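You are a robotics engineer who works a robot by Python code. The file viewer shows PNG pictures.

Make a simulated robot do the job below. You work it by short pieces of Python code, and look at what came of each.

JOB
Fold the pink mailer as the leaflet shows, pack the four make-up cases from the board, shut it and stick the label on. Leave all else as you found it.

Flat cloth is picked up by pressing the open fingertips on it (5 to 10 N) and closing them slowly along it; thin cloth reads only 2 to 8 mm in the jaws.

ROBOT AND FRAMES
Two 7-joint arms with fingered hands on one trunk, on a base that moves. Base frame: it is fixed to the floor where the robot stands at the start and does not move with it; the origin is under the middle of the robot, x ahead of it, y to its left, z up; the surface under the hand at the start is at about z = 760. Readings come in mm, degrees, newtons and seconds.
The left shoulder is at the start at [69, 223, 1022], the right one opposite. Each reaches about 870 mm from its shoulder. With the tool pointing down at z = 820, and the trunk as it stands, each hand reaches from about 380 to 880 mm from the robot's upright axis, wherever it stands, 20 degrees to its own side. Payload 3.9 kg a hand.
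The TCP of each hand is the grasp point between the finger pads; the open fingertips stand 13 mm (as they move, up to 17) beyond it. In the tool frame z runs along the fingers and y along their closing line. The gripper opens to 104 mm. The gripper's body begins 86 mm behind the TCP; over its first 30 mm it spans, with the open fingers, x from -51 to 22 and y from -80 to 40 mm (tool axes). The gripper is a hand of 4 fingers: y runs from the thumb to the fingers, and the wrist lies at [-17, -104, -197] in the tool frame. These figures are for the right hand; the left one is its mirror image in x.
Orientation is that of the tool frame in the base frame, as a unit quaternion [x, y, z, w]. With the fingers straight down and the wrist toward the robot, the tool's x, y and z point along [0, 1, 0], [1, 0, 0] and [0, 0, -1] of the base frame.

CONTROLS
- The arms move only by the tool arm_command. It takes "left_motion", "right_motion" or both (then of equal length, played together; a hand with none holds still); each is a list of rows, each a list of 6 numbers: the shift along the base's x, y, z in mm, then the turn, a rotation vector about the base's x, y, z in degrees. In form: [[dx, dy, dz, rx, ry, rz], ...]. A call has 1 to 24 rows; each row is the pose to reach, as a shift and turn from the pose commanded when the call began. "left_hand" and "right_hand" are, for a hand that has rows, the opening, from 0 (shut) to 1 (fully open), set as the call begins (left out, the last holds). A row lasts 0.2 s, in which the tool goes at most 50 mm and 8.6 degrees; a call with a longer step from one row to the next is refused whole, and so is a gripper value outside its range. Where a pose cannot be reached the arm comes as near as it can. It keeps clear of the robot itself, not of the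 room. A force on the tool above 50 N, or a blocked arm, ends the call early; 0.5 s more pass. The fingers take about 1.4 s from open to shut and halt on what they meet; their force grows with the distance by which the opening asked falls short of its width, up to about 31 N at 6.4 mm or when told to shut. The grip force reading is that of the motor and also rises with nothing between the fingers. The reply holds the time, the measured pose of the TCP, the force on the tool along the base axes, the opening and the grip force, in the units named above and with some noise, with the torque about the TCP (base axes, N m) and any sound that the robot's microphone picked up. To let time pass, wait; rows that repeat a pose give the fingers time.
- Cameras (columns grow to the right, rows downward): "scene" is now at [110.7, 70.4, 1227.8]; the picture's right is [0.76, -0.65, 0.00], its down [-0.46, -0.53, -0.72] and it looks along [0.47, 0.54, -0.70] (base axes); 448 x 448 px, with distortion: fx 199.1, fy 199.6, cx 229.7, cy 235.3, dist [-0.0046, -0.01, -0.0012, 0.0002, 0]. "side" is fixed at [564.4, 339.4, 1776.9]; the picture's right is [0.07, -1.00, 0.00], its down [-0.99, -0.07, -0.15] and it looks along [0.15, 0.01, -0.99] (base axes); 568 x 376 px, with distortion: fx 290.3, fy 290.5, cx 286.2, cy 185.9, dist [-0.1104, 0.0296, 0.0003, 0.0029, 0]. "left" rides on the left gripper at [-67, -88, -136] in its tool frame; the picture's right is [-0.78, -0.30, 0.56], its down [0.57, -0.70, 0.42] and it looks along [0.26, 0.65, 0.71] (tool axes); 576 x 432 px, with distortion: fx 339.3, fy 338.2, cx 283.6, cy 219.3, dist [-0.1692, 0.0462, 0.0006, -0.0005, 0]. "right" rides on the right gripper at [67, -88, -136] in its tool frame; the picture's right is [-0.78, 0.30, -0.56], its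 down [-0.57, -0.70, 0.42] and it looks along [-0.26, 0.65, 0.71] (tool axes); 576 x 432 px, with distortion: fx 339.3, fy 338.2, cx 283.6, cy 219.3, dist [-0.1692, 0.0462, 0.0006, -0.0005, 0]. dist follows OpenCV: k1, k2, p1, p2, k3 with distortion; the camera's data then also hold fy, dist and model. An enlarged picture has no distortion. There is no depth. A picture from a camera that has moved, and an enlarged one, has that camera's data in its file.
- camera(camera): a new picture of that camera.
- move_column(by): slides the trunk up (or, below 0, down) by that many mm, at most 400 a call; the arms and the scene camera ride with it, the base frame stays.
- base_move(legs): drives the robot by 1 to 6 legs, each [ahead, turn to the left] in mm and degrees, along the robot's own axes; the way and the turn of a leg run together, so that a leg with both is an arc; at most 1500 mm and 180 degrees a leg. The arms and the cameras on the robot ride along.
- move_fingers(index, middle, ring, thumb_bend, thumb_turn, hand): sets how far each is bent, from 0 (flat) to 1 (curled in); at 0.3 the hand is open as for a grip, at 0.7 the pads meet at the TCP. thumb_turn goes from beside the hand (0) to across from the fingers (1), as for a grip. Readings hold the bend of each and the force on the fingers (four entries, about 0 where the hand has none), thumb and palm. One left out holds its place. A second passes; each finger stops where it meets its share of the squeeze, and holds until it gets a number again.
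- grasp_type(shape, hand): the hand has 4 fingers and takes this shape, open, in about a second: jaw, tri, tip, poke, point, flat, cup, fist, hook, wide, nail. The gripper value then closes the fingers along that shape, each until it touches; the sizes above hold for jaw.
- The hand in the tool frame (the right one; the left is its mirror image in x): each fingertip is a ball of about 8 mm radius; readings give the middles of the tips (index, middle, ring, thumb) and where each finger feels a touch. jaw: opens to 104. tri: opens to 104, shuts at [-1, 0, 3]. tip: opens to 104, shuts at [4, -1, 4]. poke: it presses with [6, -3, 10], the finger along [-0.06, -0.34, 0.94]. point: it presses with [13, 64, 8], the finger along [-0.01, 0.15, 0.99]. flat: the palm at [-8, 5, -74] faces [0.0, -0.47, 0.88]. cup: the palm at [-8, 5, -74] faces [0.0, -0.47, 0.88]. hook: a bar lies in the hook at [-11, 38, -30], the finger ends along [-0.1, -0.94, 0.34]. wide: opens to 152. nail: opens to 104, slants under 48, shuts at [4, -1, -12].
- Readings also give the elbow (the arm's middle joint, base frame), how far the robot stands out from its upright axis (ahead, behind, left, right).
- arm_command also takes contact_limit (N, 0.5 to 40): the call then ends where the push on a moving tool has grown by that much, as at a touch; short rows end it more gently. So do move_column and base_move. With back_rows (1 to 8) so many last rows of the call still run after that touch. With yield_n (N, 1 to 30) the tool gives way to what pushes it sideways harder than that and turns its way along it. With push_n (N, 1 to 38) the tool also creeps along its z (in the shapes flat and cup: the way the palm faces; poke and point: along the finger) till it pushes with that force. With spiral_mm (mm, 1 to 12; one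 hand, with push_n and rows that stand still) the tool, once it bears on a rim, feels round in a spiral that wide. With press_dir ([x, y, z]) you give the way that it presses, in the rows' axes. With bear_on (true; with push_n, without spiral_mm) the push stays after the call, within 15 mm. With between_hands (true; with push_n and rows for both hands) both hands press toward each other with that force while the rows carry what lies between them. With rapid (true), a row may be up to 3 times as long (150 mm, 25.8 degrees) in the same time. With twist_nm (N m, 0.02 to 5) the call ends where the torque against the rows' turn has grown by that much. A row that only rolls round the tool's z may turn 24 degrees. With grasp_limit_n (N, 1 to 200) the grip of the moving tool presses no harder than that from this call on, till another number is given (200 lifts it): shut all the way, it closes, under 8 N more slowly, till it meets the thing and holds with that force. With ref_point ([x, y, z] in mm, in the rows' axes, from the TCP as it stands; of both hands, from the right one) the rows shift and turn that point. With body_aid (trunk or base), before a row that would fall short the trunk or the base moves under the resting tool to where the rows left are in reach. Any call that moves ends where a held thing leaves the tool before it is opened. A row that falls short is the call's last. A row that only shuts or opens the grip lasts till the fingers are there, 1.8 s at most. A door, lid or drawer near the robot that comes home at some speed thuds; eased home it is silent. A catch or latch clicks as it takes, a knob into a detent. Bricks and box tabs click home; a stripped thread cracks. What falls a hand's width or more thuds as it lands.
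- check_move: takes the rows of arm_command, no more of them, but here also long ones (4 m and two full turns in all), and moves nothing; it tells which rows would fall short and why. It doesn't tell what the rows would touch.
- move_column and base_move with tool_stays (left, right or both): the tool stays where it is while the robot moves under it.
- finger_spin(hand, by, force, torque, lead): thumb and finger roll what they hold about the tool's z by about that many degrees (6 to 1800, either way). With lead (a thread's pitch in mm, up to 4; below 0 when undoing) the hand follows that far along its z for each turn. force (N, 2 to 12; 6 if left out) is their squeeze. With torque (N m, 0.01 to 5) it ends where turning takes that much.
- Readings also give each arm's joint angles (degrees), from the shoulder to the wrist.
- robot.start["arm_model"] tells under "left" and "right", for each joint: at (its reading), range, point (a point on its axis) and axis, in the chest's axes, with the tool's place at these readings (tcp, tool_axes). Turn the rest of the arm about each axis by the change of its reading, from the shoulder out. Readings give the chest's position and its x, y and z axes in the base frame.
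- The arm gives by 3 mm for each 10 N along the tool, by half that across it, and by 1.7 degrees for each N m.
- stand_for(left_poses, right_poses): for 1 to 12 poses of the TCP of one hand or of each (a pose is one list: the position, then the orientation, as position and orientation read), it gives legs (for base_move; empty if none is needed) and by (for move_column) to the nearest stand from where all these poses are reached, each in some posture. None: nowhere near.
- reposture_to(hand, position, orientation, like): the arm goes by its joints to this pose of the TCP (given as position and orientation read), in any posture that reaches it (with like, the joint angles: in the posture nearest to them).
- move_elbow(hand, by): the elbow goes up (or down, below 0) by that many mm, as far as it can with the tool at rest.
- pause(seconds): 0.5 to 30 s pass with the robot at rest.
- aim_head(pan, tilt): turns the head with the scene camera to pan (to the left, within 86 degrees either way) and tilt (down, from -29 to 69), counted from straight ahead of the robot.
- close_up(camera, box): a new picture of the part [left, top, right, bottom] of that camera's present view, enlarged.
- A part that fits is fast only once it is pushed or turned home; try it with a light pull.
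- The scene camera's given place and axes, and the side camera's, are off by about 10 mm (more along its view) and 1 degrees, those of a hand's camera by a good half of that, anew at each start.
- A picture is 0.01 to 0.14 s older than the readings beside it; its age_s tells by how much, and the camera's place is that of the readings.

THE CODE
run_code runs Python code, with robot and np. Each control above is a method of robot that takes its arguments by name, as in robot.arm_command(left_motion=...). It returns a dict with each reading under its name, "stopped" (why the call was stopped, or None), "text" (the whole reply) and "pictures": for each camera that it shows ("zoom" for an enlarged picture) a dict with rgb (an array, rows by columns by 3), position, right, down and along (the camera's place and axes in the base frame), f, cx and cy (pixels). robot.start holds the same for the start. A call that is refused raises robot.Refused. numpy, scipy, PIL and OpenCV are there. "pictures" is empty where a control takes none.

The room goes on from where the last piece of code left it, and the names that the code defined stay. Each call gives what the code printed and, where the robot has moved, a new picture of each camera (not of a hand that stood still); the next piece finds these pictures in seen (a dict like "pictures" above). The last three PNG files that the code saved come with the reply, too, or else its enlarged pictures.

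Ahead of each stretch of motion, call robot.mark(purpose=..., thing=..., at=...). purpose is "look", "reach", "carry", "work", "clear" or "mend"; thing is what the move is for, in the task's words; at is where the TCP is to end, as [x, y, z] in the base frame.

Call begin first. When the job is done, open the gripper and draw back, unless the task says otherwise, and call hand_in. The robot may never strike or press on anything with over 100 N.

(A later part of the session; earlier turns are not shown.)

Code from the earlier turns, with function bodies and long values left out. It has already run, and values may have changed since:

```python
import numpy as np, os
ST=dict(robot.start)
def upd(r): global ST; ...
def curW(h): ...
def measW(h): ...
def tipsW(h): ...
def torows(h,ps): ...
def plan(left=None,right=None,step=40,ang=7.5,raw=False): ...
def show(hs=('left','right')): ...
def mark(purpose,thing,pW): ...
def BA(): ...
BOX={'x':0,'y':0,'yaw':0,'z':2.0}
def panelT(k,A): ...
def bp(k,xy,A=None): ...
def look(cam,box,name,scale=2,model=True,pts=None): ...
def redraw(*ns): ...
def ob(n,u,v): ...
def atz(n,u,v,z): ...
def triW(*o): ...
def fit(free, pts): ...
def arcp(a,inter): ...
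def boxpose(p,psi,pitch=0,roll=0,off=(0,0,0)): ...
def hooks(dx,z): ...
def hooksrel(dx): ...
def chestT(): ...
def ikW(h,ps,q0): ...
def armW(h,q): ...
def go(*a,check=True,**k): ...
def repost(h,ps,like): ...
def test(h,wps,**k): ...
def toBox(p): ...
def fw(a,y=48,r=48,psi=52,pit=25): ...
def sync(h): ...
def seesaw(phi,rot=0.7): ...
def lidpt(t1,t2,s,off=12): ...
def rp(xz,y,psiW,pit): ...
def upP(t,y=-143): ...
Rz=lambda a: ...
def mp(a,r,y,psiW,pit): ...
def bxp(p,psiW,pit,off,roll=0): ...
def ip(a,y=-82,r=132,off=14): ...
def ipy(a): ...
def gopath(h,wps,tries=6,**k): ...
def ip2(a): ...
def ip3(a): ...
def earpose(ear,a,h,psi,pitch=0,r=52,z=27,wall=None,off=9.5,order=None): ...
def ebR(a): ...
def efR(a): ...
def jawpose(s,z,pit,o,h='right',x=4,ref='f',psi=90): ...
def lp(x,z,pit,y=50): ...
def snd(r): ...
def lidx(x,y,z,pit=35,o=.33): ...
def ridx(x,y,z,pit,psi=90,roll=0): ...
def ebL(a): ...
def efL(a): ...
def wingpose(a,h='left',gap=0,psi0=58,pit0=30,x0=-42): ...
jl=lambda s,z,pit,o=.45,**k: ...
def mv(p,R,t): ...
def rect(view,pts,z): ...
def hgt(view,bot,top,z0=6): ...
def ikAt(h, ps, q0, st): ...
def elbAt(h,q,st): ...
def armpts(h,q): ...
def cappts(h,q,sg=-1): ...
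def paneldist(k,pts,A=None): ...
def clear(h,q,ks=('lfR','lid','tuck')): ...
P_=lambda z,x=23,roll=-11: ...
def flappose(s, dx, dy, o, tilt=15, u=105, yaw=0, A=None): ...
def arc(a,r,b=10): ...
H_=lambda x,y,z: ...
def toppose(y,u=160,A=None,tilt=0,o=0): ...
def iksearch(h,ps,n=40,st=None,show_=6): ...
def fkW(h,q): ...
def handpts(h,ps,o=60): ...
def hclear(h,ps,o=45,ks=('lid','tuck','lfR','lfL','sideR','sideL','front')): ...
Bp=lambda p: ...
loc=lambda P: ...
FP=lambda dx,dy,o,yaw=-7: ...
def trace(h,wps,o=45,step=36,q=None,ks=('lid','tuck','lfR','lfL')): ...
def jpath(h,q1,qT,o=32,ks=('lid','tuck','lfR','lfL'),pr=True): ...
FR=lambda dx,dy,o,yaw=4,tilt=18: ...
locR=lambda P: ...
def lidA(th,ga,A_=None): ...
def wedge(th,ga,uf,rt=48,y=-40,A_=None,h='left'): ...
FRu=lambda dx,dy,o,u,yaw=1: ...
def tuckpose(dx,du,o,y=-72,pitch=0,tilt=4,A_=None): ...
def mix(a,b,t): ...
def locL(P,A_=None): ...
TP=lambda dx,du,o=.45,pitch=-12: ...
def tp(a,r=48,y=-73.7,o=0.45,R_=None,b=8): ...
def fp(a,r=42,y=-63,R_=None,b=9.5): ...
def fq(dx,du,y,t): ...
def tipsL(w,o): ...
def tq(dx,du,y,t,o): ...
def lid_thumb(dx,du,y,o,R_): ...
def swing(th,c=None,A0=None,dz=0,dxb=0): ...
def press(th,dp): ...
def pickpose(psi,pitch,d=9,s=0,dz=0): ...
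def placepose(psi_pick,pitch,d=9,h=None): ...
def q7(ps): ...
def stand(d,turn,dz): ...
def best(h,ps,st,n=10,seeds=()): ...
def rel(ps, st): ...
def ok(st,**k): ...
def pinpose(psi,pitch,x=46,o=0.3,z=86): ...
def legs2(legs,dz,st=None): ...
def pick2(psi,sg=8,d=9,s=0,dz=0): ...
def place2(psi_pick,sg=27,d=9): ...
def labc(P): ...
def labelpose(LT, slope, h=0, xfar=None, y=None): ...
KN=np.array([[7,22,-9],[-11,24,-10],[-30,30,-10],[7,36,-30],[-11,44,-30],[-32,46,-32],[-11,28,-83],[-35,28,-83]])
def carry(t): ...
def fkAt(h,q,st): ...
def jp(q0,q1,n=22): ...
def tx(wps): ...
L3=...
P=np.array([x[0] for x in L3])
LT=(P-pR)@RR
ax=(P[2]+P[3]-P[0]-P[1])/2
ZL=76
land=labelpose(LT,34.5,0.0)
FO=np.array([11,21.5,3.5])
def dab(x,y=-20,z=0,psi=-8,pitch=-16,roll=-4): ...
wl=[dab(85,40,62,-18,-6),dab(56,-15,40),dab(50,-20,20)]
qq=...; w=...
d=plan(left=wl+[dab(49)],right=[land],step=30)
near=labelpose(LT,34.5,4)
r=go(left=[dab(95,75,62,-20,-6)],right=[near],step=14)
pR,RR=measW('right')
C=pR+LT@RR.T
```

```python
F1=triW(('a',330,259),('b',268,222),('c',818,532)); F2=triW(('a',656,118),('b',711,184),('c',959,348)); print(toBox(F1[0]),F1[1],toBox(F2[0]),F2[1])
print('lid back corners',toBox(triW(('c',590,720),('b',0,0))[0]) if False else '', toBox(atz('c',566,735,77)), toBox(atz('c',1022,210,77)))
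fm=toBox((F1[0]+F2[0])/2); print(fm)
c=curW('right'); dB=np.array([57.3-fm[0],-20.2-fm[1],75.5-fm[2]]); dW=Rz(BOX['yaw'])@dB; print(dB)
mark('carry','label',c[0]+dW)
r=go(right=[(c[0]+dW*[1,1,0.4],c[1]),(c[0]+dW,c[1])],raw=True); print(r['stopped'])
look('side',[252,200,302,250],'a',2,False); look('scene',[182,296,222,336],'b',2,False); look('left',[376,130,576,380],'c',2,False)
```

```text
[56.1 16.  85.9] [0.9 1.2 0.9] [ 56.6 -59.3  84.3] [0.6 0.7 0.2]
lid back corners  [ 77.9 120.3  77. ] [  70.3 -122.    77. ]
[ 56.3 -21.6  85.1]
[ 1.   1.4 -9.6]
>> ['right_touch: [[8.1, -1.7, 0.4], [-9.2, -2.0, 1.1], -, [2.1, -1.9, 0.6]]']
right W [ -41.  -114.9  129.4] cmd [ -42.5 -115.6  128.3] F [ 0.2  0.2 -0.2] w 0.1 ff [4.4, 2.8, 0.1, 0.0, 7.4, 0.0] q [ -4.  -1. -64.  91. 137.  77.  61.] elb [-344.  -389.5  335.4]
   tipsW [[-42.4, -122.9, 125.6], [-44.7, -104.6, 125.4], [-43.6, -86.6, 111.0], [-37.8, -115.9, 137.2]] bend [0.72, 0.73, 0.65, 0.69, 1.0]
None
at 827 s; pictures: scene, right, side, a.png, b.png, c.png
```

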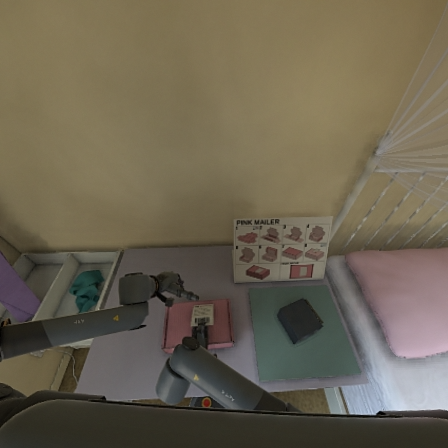

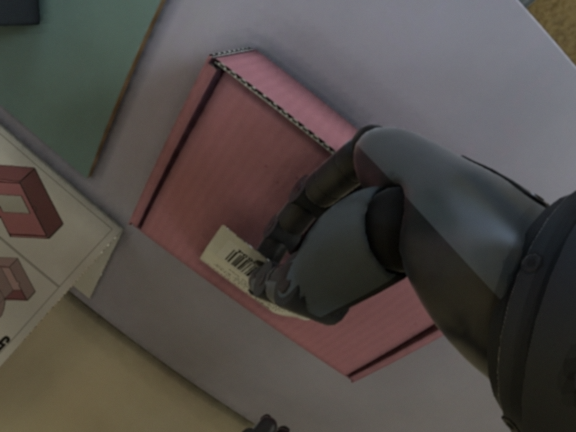

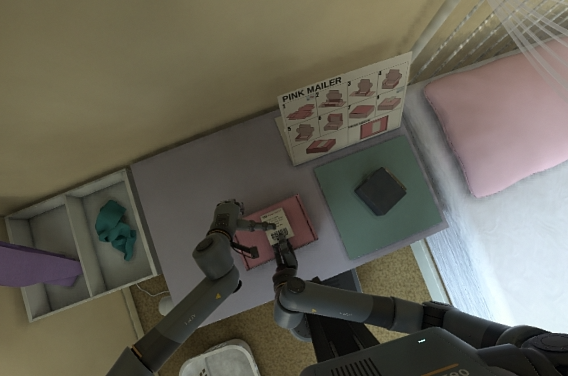

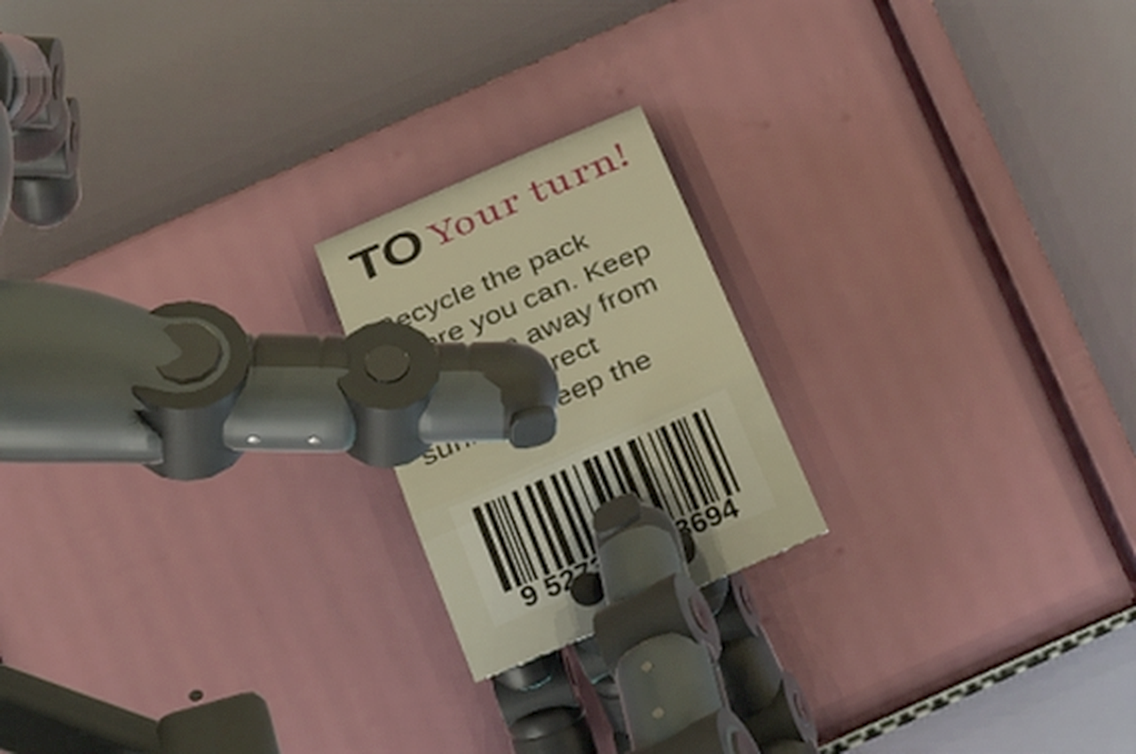

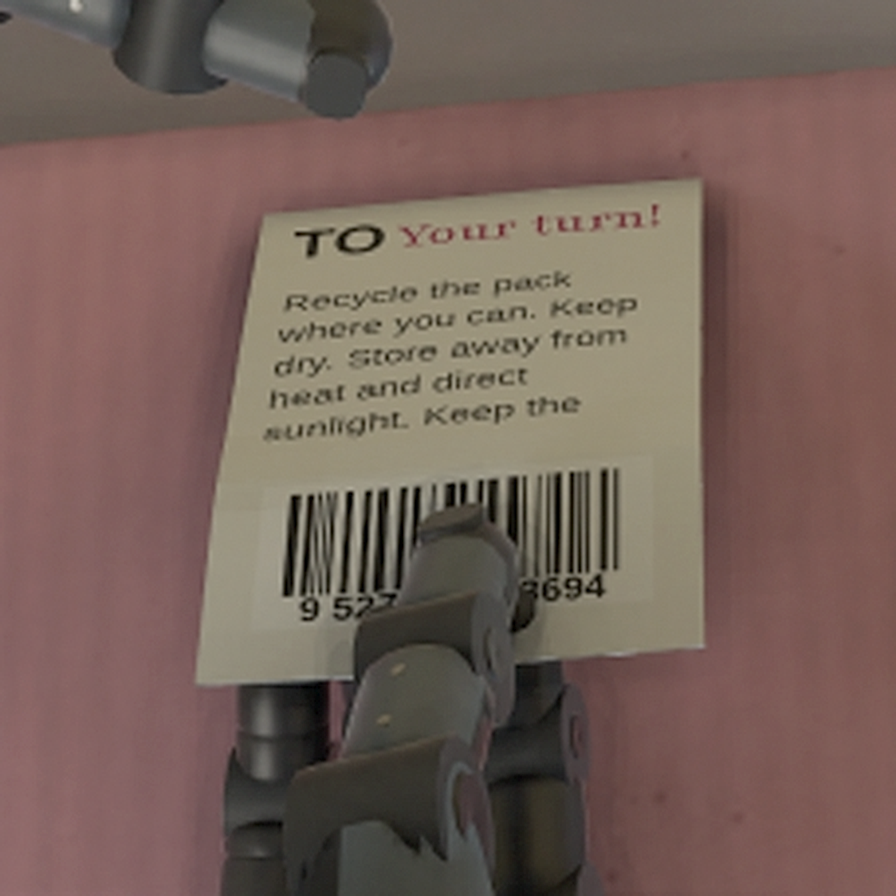

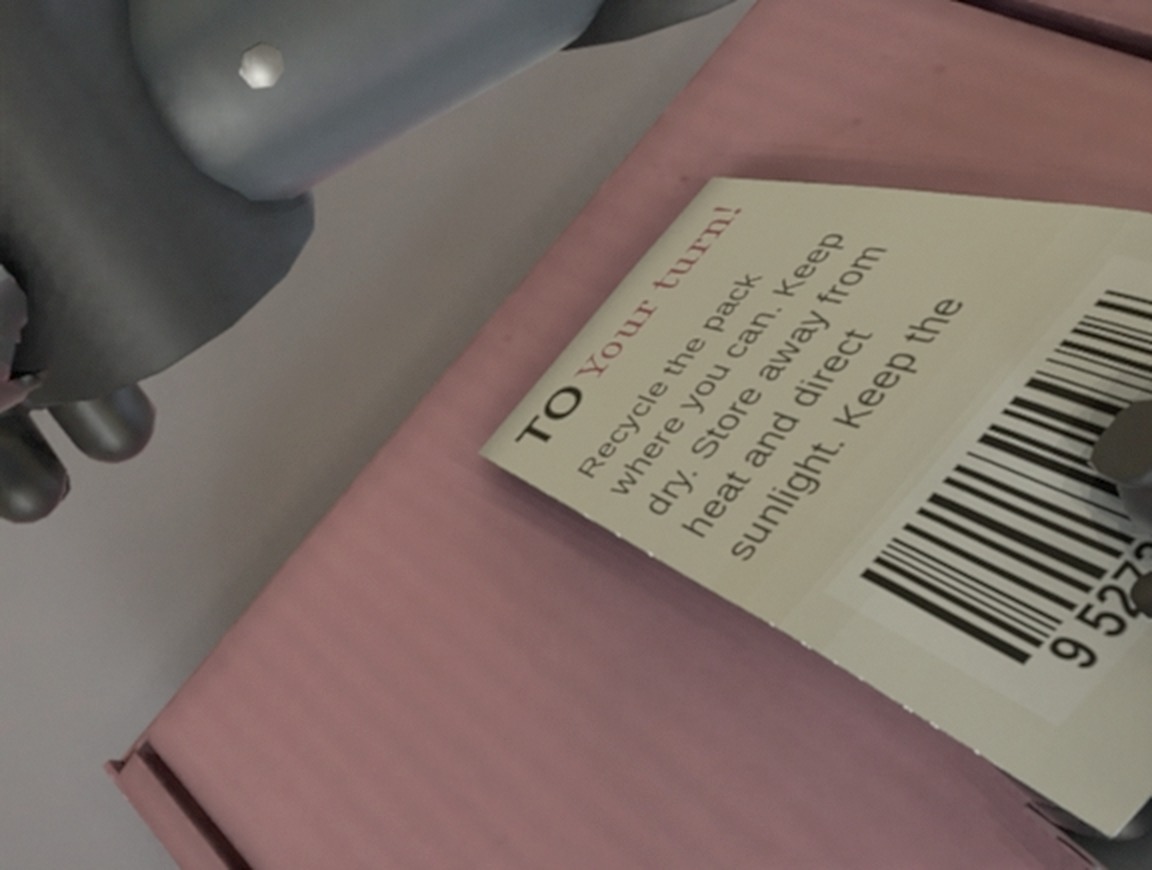

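```python
F1=triW(('a',315,245),('b',262,214),('c',480,453)); F2=triW(('a',641,106),('b',702,178),('c',712,177)); print(toBox(F1[0]),toBox(F2[0]))
for z in (77,79):
    print(z,'label',toBox(atz('a',315,245,z)).round(1),toBox(atz('a',641,106,z)).round(1),'back edge',toBox(atz('a',200,209,z)).round(1),toBox(atz('a',660,6,z)).round(1),'right outer',toBox(atz('a',934,0,z)).round(1),toBox(atz('a',1130,465,z)).round(1),'front',toBox(atz('a',830,752,z)).round(1))
print(toBox(tipsW('right')).round(1))
```

```text
[60.4 18.  79.6] [ 60.6 -57.5  77.3]
77 label [61.4 17.8 77. ] [ 60.8 -58.1  77. ] back edge [78.3 37.4 77. ] [ 79.  -70.4  77. ] right outer [  56.6 -125.2   77. ] [ -50.9 -123.1   77. ] front [-80.1 -40.4  77. ]
79 label [61.3 17.7 79. ] [ 60.7 -58.   79. ] back edge [78.2 37.2 79. ] [ 78.8 -70.4  79. ] right outer [  56.4 -125.    79. ] [ -50.8 -123.    79. ] front [-79.9 -40.4  79. ]
[[-28.5 -28.7 125.6]
 [-29.4 -10.2 125.4]
 [-27.1   7.6 111. ]
 [-23.3 -22.  137.2]]
at 827 s; pictures: none, as the robot has not moved
```

```python
c=curW('right'); exb=Rz(BOX['yaw'])@np.array([1,0,0.])
mark('reach','label',dab(49,psi=0)[0])
r=go(left=[dab(66,5,52,-6,-13),dab(53,-18,32,0),dab(50,-20,18,0)],right=[(c[0]-exb*4.0+[0,0,0.5],c[1])],step=16); print(r['stopped'])
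print(toBox(tipsW('left')).round(1))
look('side',[252,200,302,250],'a',2,False); look('scene',[172,286,232,346],'b',2,False); look('left',None,'c',2,False); look('right',[130,170,390,400],'d',1.5,False)
```

```text
>> ['right_touch: [[8.2, -1.5, 1.3], [-9.5, -2.1, 0.6], -, [2.4, -1.9, 1.1]]']
left W [  16.1 -119.   116.3] cmd [  16.3 -120.6  114. ] F [-1.1 -0.5  0.1] w 127.7 ff [0.1, 0.0, 0.0, 0.1, 0.1, 0.0] q [ 20.  48. -71. 113.  12. -67.  87.] elb [-190.7  203.5  427.5]
   tipsW [[37.3, -127.5, 106.2], [34.9, -107.2, 106.1], [35.8, -87.2, 108.1], [14.4, -223.0, 211.2]] bend [0.59, 0.59, 0.59, 0.35, 0.0]
right W [ -45.1 -115.1  130. ] cmd [ -46.5 -115.9  128.8] F [-0.8  0.1  0.2] w 0.1 ff [4.3, 2.7, 0.0, 0.0, 7.5, 0.0] q [ -4.  -1. -64.  92. 137.  77.  61.] elb [-350.9 -392.7  335.6]
   tipsW [[-46.5, -123.1, 126.2], [-48.8, -104.8, 126.0], [-47.8, -86.8, 111.6], [-41.9, -116.1, 137.8]] bend [0.72, 0.73, 0.65, 0.69, 1.0]
None
[[  50.8  -38.7  106.2]
 [  49.8  -18.2  106.1]
 [  52.1    1.7  108.1]
 [  21.5 -132.4  211.2]]
at 830 s; pictures: scene, right, left, side, b.png, c.png, d.png
```

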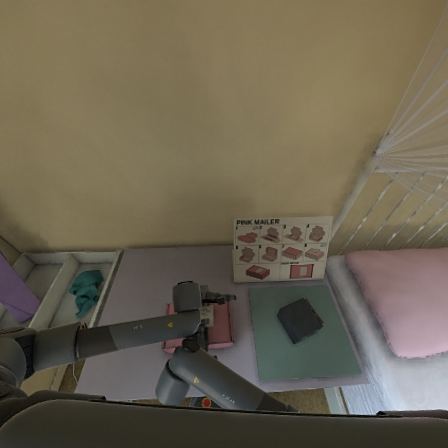

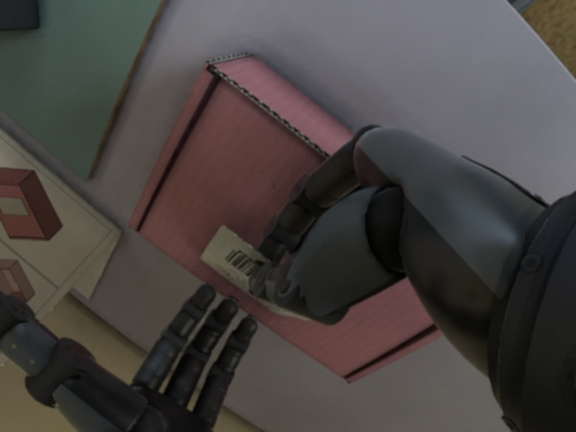

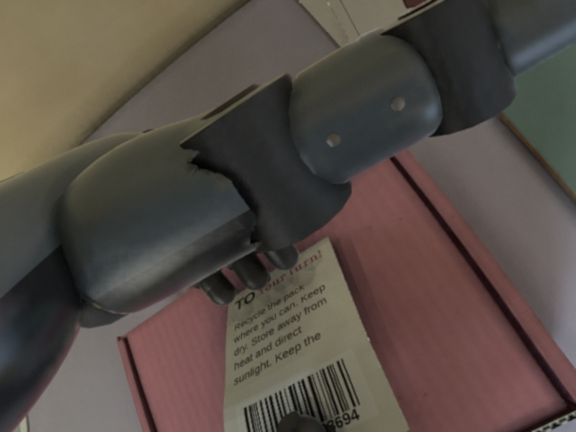

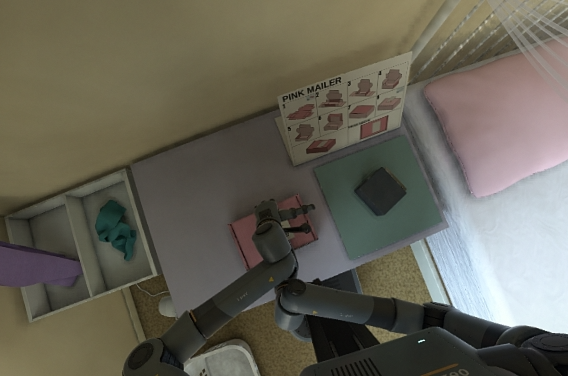

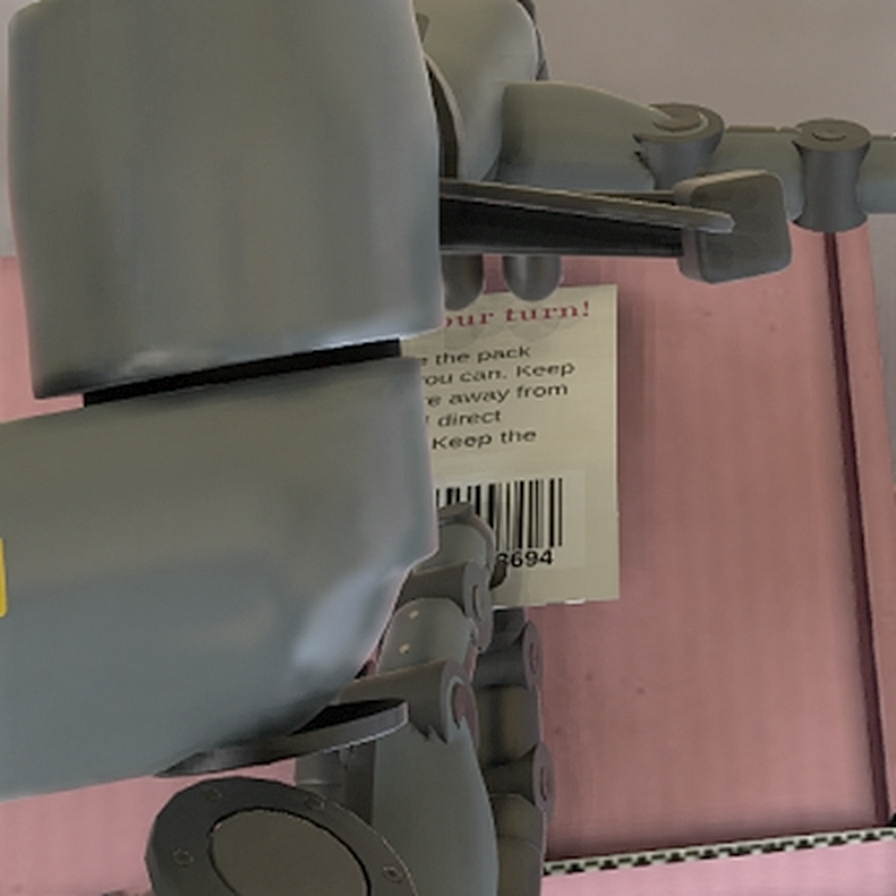

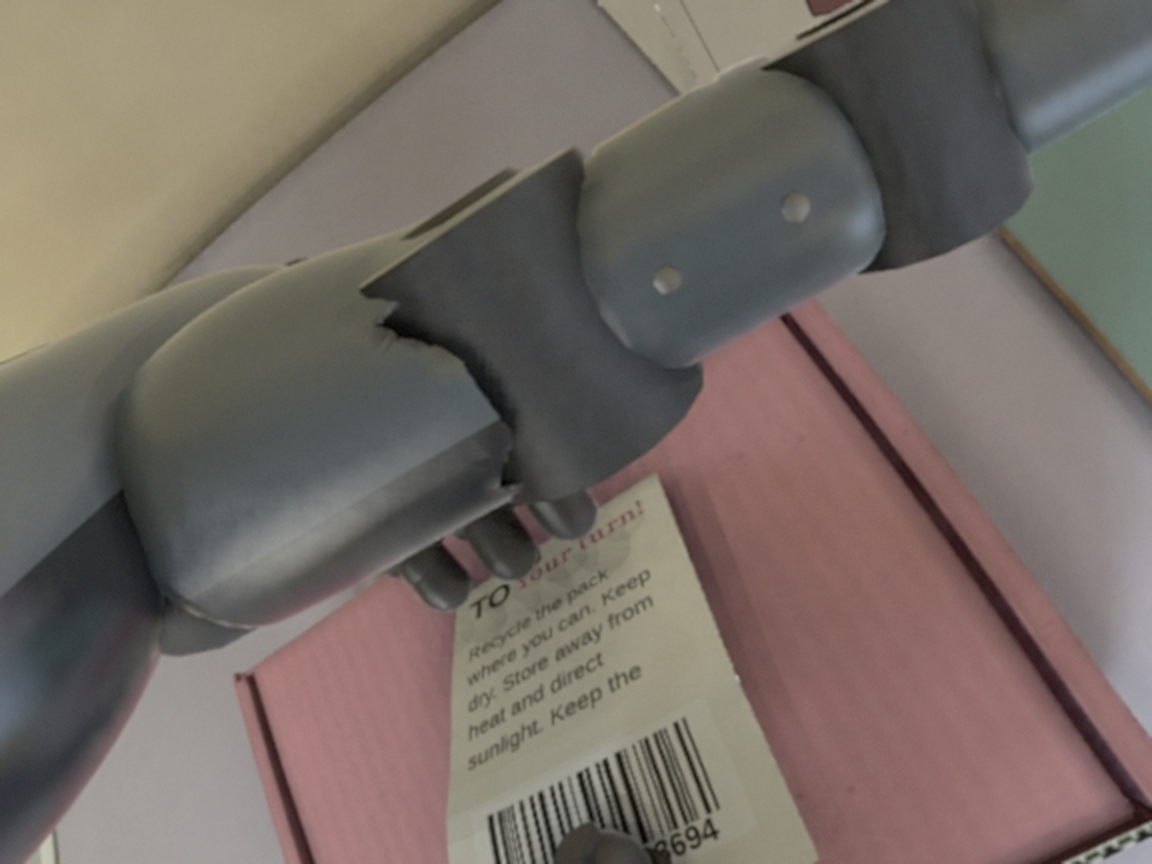

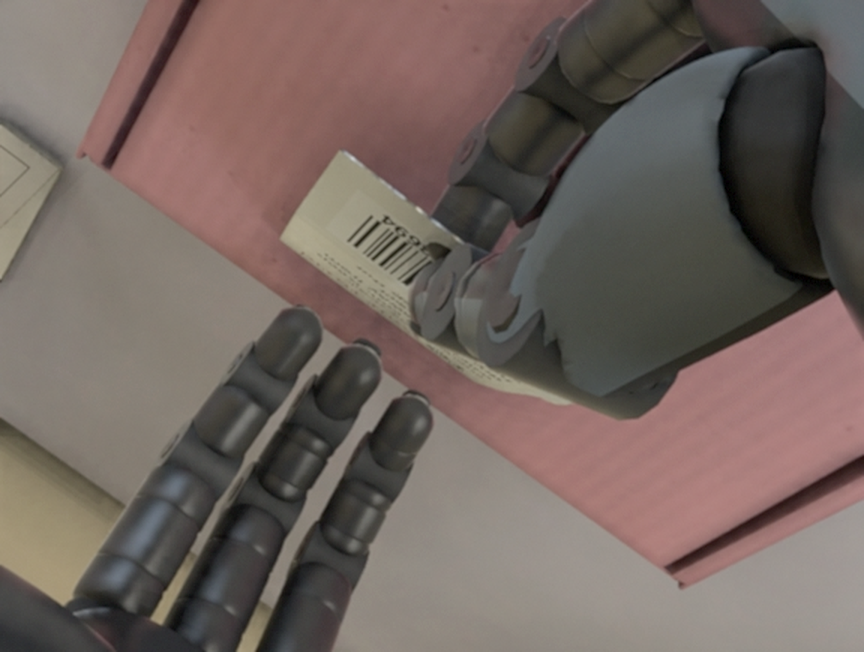

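```python
F2=triW(('b',617,284),('c',657,474),('d',281,238)); print(toBox(F2[0]),F2[1], toBox(atz('b',617,284,77.5)), toBox(atz('b',560,258,77.5)))
sync('left')
wps=[dab(49.5,-20,z,0) for z in (12,7,4,2,0.5,-0.5)]
mark('work','label',wps[-1][0])
r=go(left=wps,raw=True,contact_limit=2.5); print(r['stopped'],r.get('left_touch')); show(['right'])
print(toBox(tipsW('left')).round(1))
look('scene',[172,286,232,346],'b',2,False); look('left',None,'c',2,False); look('right',[130,170,390,400],'d',1.5,False)
```

```text
[ 55.9 -58.   73.6] [2.  1.6 0.6] [ 55.5 -56.4  77.5] [ 63.9 -41.8  77.5]
>> ['left_touch: [-, [16.3, 21.7, 13.0], -, -]', 'right_touch: [[8.0, -1.7, 0.3], [-8.3, -1.8, 3.2], -, [2.3, -1.9, 0.7]]']
STOPPED stopped in row 6 (left hand): the force on the tool changed by as much as was asked; the commanded pose now lies on the row's line, as far along as the tool got
left W [  16.9 -123.1   97.8] cmd [  16.9 -123.1   97.8] F [-0.  -0.1  3.7] w 127.7 ff [0.0, 3.6, 0.1, 0.0, 0.0, 0.1] q [ 19.  46. -71. 109.  12. -65.  87.] elb [-190.3  198.6  422.6]
   tipsW [[38.0, -131.7, 87.5], [38.1, -112.3, 85.1], [36.5, -91.4, 89.2], [14.7, -224.4, 193.5]] bend [0.59, 0.57, 0.59, 0.35, 0.0]
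stopped in row 6 (left hand): the force on the tool changed by as much as was asked; the commanded pose now lies on the row's line, as far along as the tool got [None, [16.3, 21.7, 13.0], None, None]
right W [ -45.1 -115.5  130. ] cmd [ -46.5 -115.9  128.8] F [ 0.9  0.3 -0.6] w 0.1 ff [4.4, 3.3, 0.1, 0.1, 7.5, 0.0] q [ -4.  -1. -64.  92. 137.  77.  61.] elb [-350.9 -392.7  335.6]
   tipsW [[-46.6, -123.5, 126.2], [-48.8, -105.1, 126.0], [-47.8, -87.1, 111.6], [-41.9, -116.4, 137.8]] bend [0.72, 0.73, 0.65, 0.69, 1.0]
[[  51.2  -42.9   87.5]
 [  52.6  -23.5   85.1]
 [  52.4   -2.6   89.2]
 [  21.7 -133.8  193.5]]
at 832 s; pictures: scene, left, side, b.png, c.png, d.png
```

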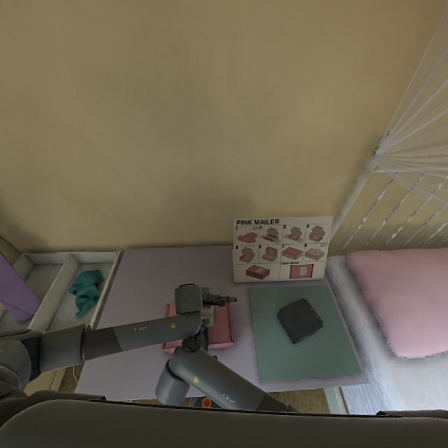

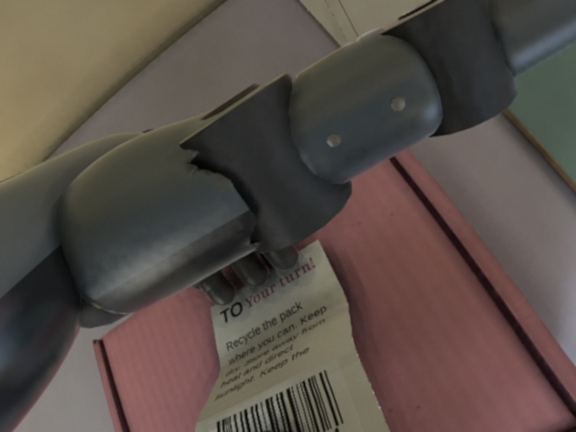

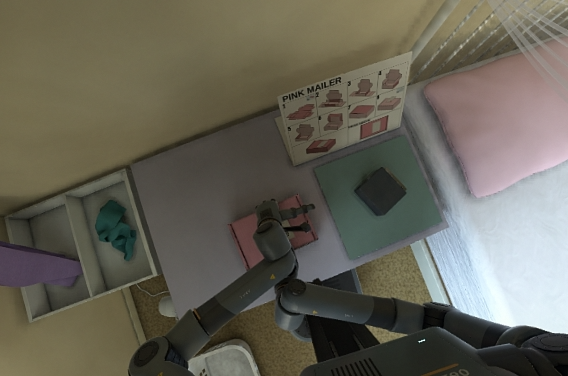

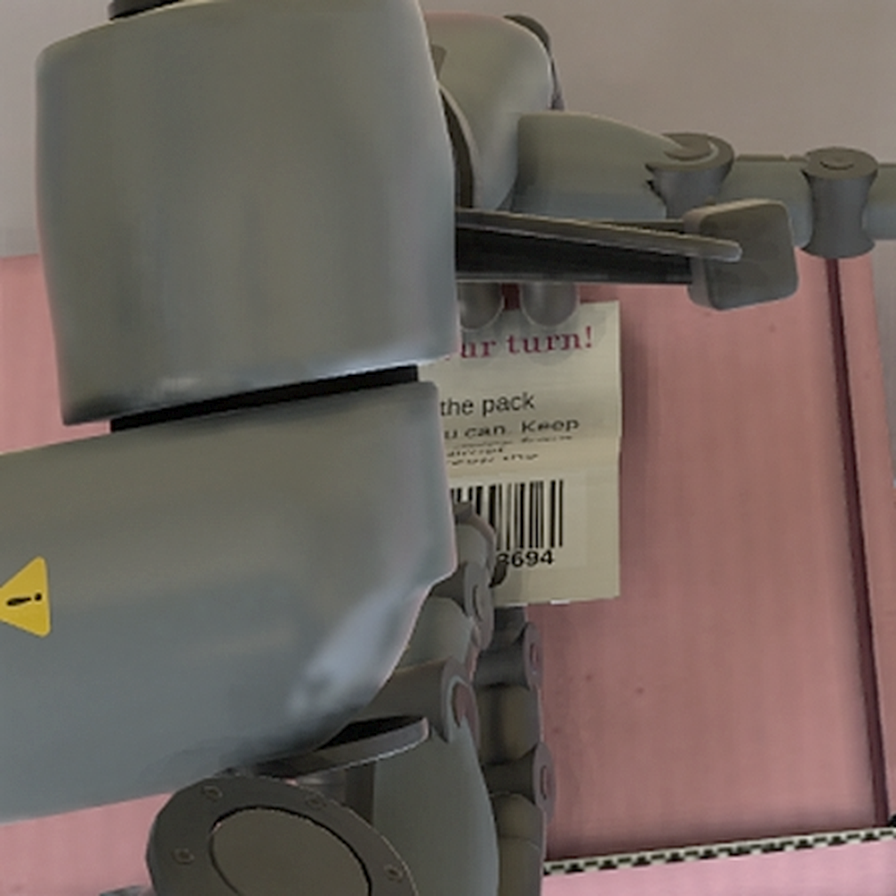

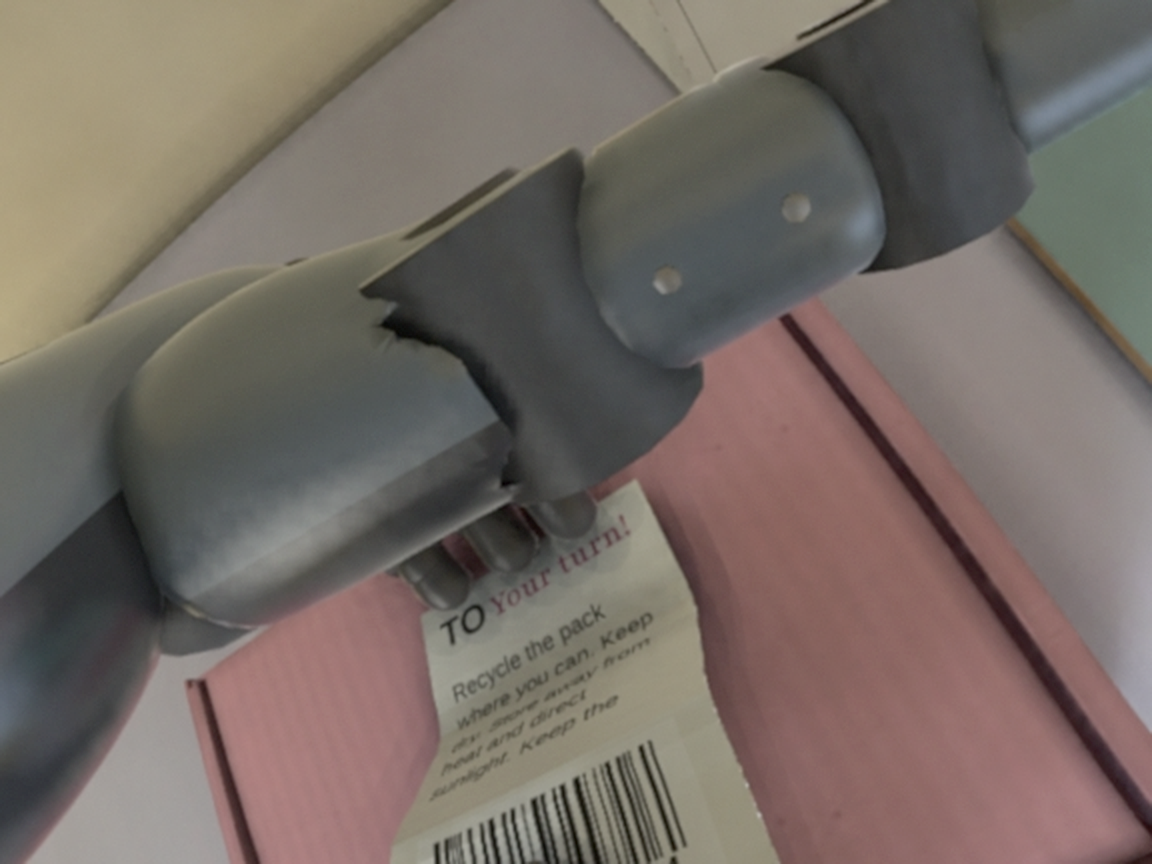

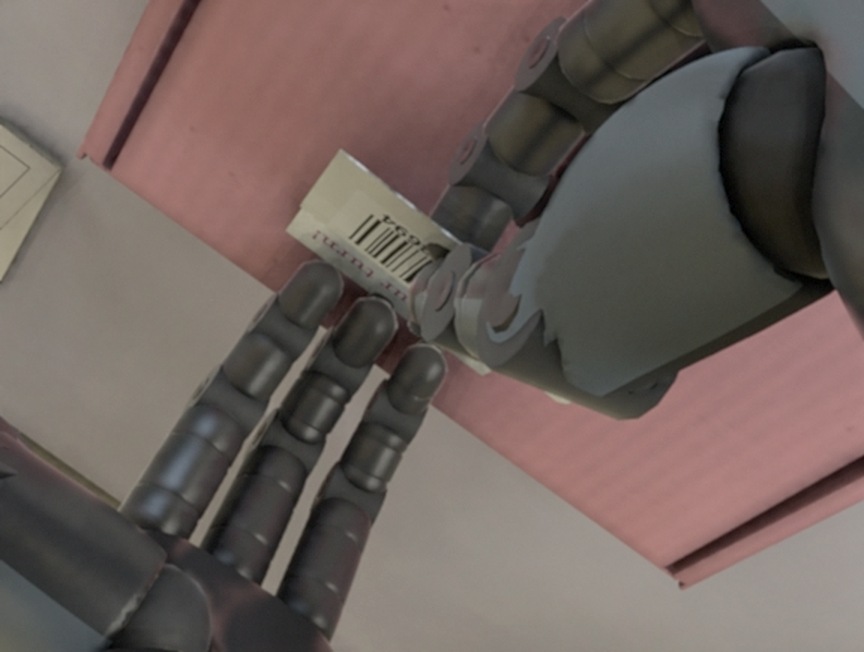

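```python
F2=triW(('b',620,301),('c',637,480),('d',287,229)); print(toBox(F2[0]),F2[1]); print(toBox(atz('b',620,301,77.5)),toBox(atz('c',637,480,77.5)),toBox(atz('d',287,229,77.5)), 'left corner',toBox(atz('c',421,616,77.5)))
print('ref corners c',toBox(atz('c',188,681,77.5)),toBox(atz('c',1145,825,75)),'d',toBox(atz('d',80,156,77.5)),toBox(atz('d',681,587,77.5)))
pL,RL=measW('left'); print('touch',toBox(pL+RL@np.array([16.3,21.7,13])))
look('left',[190,215,370,350],'c',2,False); look('right',[190,220,340,340],'d',2,False)
```

```text
[ 53.3 -58.6  71.2] [1.7 1.3 0.6]
[ 50.9 -57.2  77.5] [ 50.6 -61.   77.5] [ 46.8 -59.   77.5] left corner [51.6 13.4 77.5]
ref corners c [ 78.2 115.1  77.5] [ -70.3 -114.9   75. ] d [  74.6 -123.3   77.5] [ 75.4 119.3  77.5]
touch [ 47.9 -17.9  78.1]
at 832 s; pictures: c.png, d.png
```

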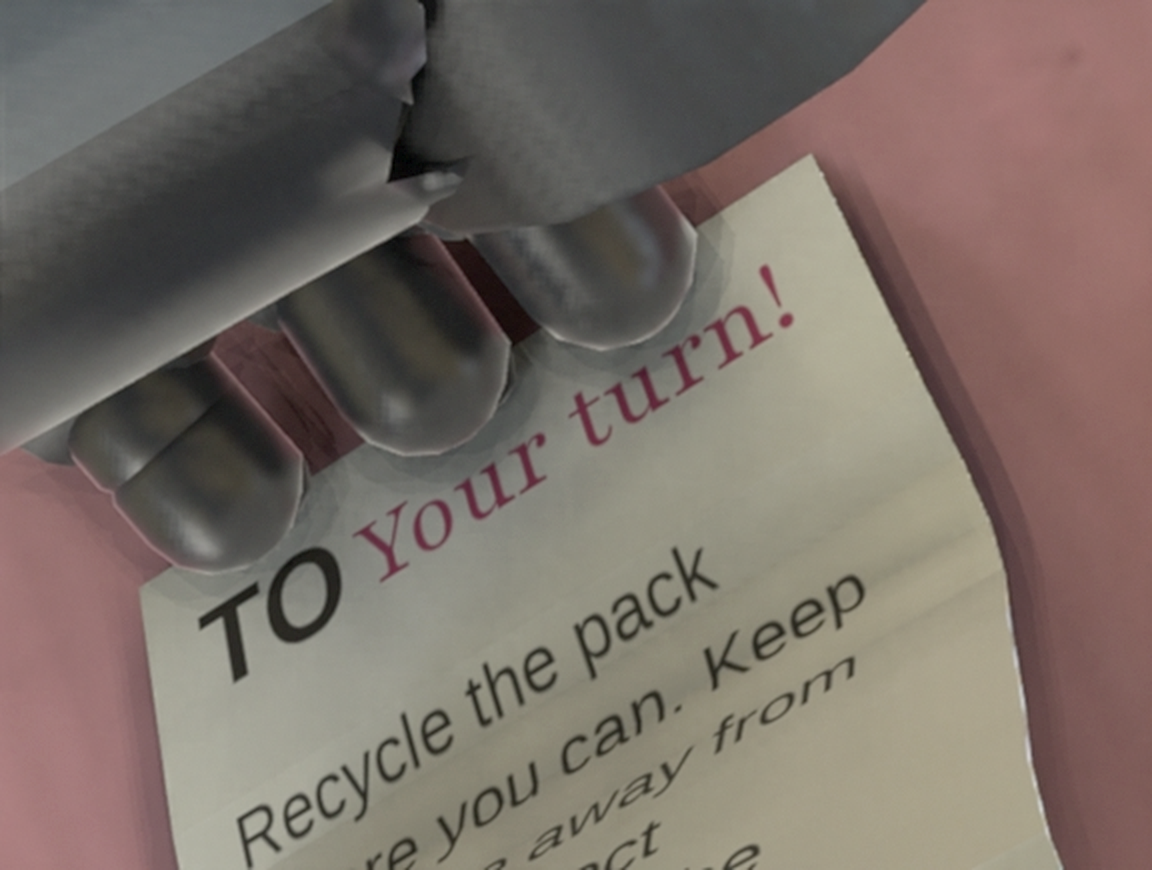

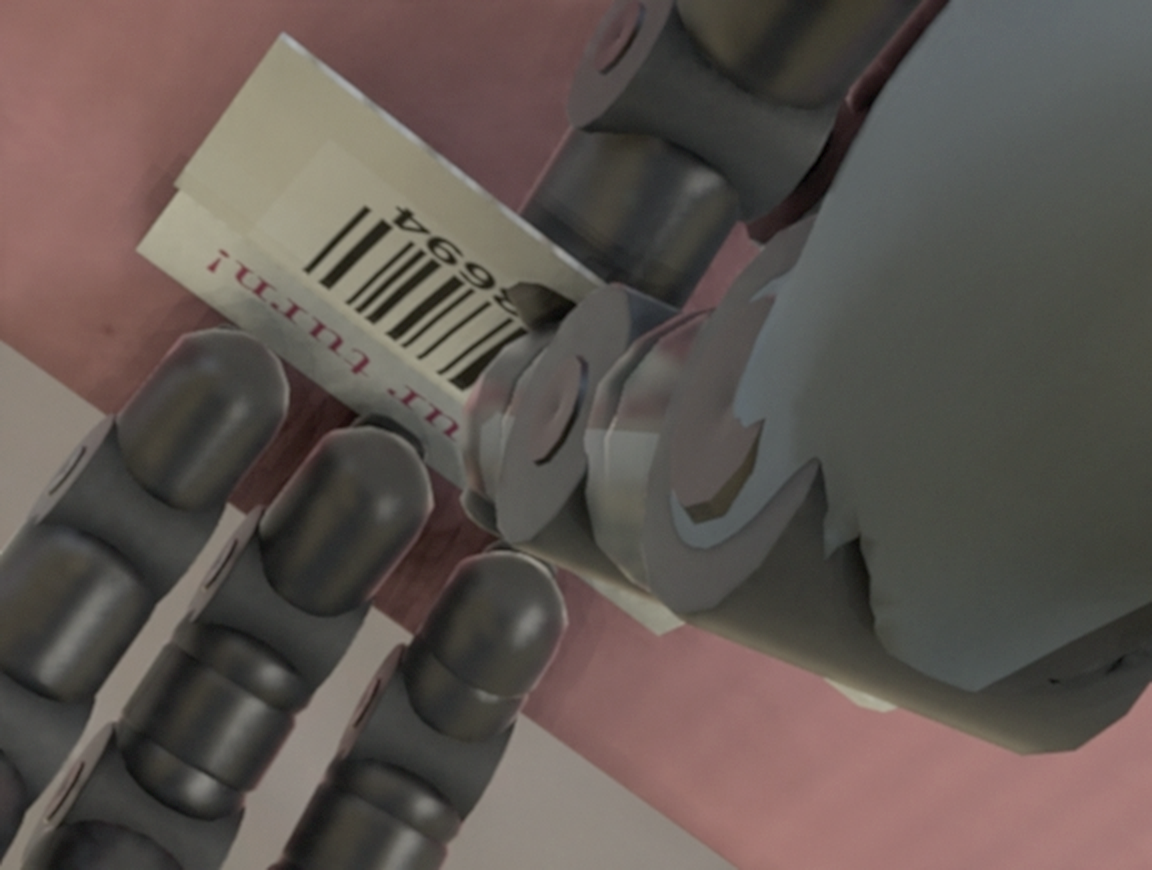

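```python
cL=curW('left'); c=curW('right'); eyb=Rz(BOX['yaw'])@np.array([0,1,0.])
mark('mend','label',c[0]+exb*6)
r=go(left=[(cL[0]+[0,0,2.5],cL[1]),(cL[0]+[0,0,5]+exb*1+eyb*1.5,cL[1]),(cL[0]+[0,0,5.5]+exb*1.5+eyb*2.5,cL[1])],right=[c,(c[0]+exb*3,c[1]),(c[0]+exb*6,c[1])],raw=True); print(r['stopped'],r.get('left_touch'))
print(toBox(tipsW('left')).round(1))
look('scene',[172,286,232,346],'b',2,False); look('left',None,'c',2,False); look('right',[190,220,340,340],'d',1.5,False)
```

```text
>> ['right_touch: [[7.8, -0.6, 1.3], [-8.7, -1.9, 1.5], -, [1.8, -2.8, 1.0]]']
left W [  16.9 -119.9  100.9] cmd [  18.2 -120.5  103.3] F [-0.1 -0.6  0.4] w 127.7 ff [0.0, 0.0, 0.0, 0.1, 0.1, 0.1] q [ 19.  47. -71. 110.  12. -65.  86.] elb [-192.8  199.6  424.8]
   tipsW [[38.0, -128.5, 90.6], [36.1, -107.8, 90.0], [36.5, -88.2, 92.1], [15.1, -220.6, 197.1]] bend [0.59, 0.59, 0.59, 0.35, 0.0]
right W [ -40.7 -114.7  129.8] cmd [ -40.5 -115.4  128.8] F [-0.6 -0.5 -0.4] w 0.1 ff [4.4, 2.7, 0.0, 0.0, 7.5, 0.0] q [ -4.  -1. -64.  91. 137.  77.  61.] elb [-343.9 -390.1  337.3]
   tipsW [[-42.1, -122.7, 126.0], [-44.3, -104.3, 125.8], [-43.2, -86.3, 111.4], [-37.4, -115.6, 137.6]] bend [0.72, 0.73, 0.65, 0.69, 1.0]
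None None
[[  51.5  -39.7   90.6]
 [  50.9  -18.9   90. ]
 [  52.6    0.7   92.1]
 [  22.3 -130.1  197.1]]
at 833 s; pictures: scene, right, left, side, b.png, c.png, d.png
```

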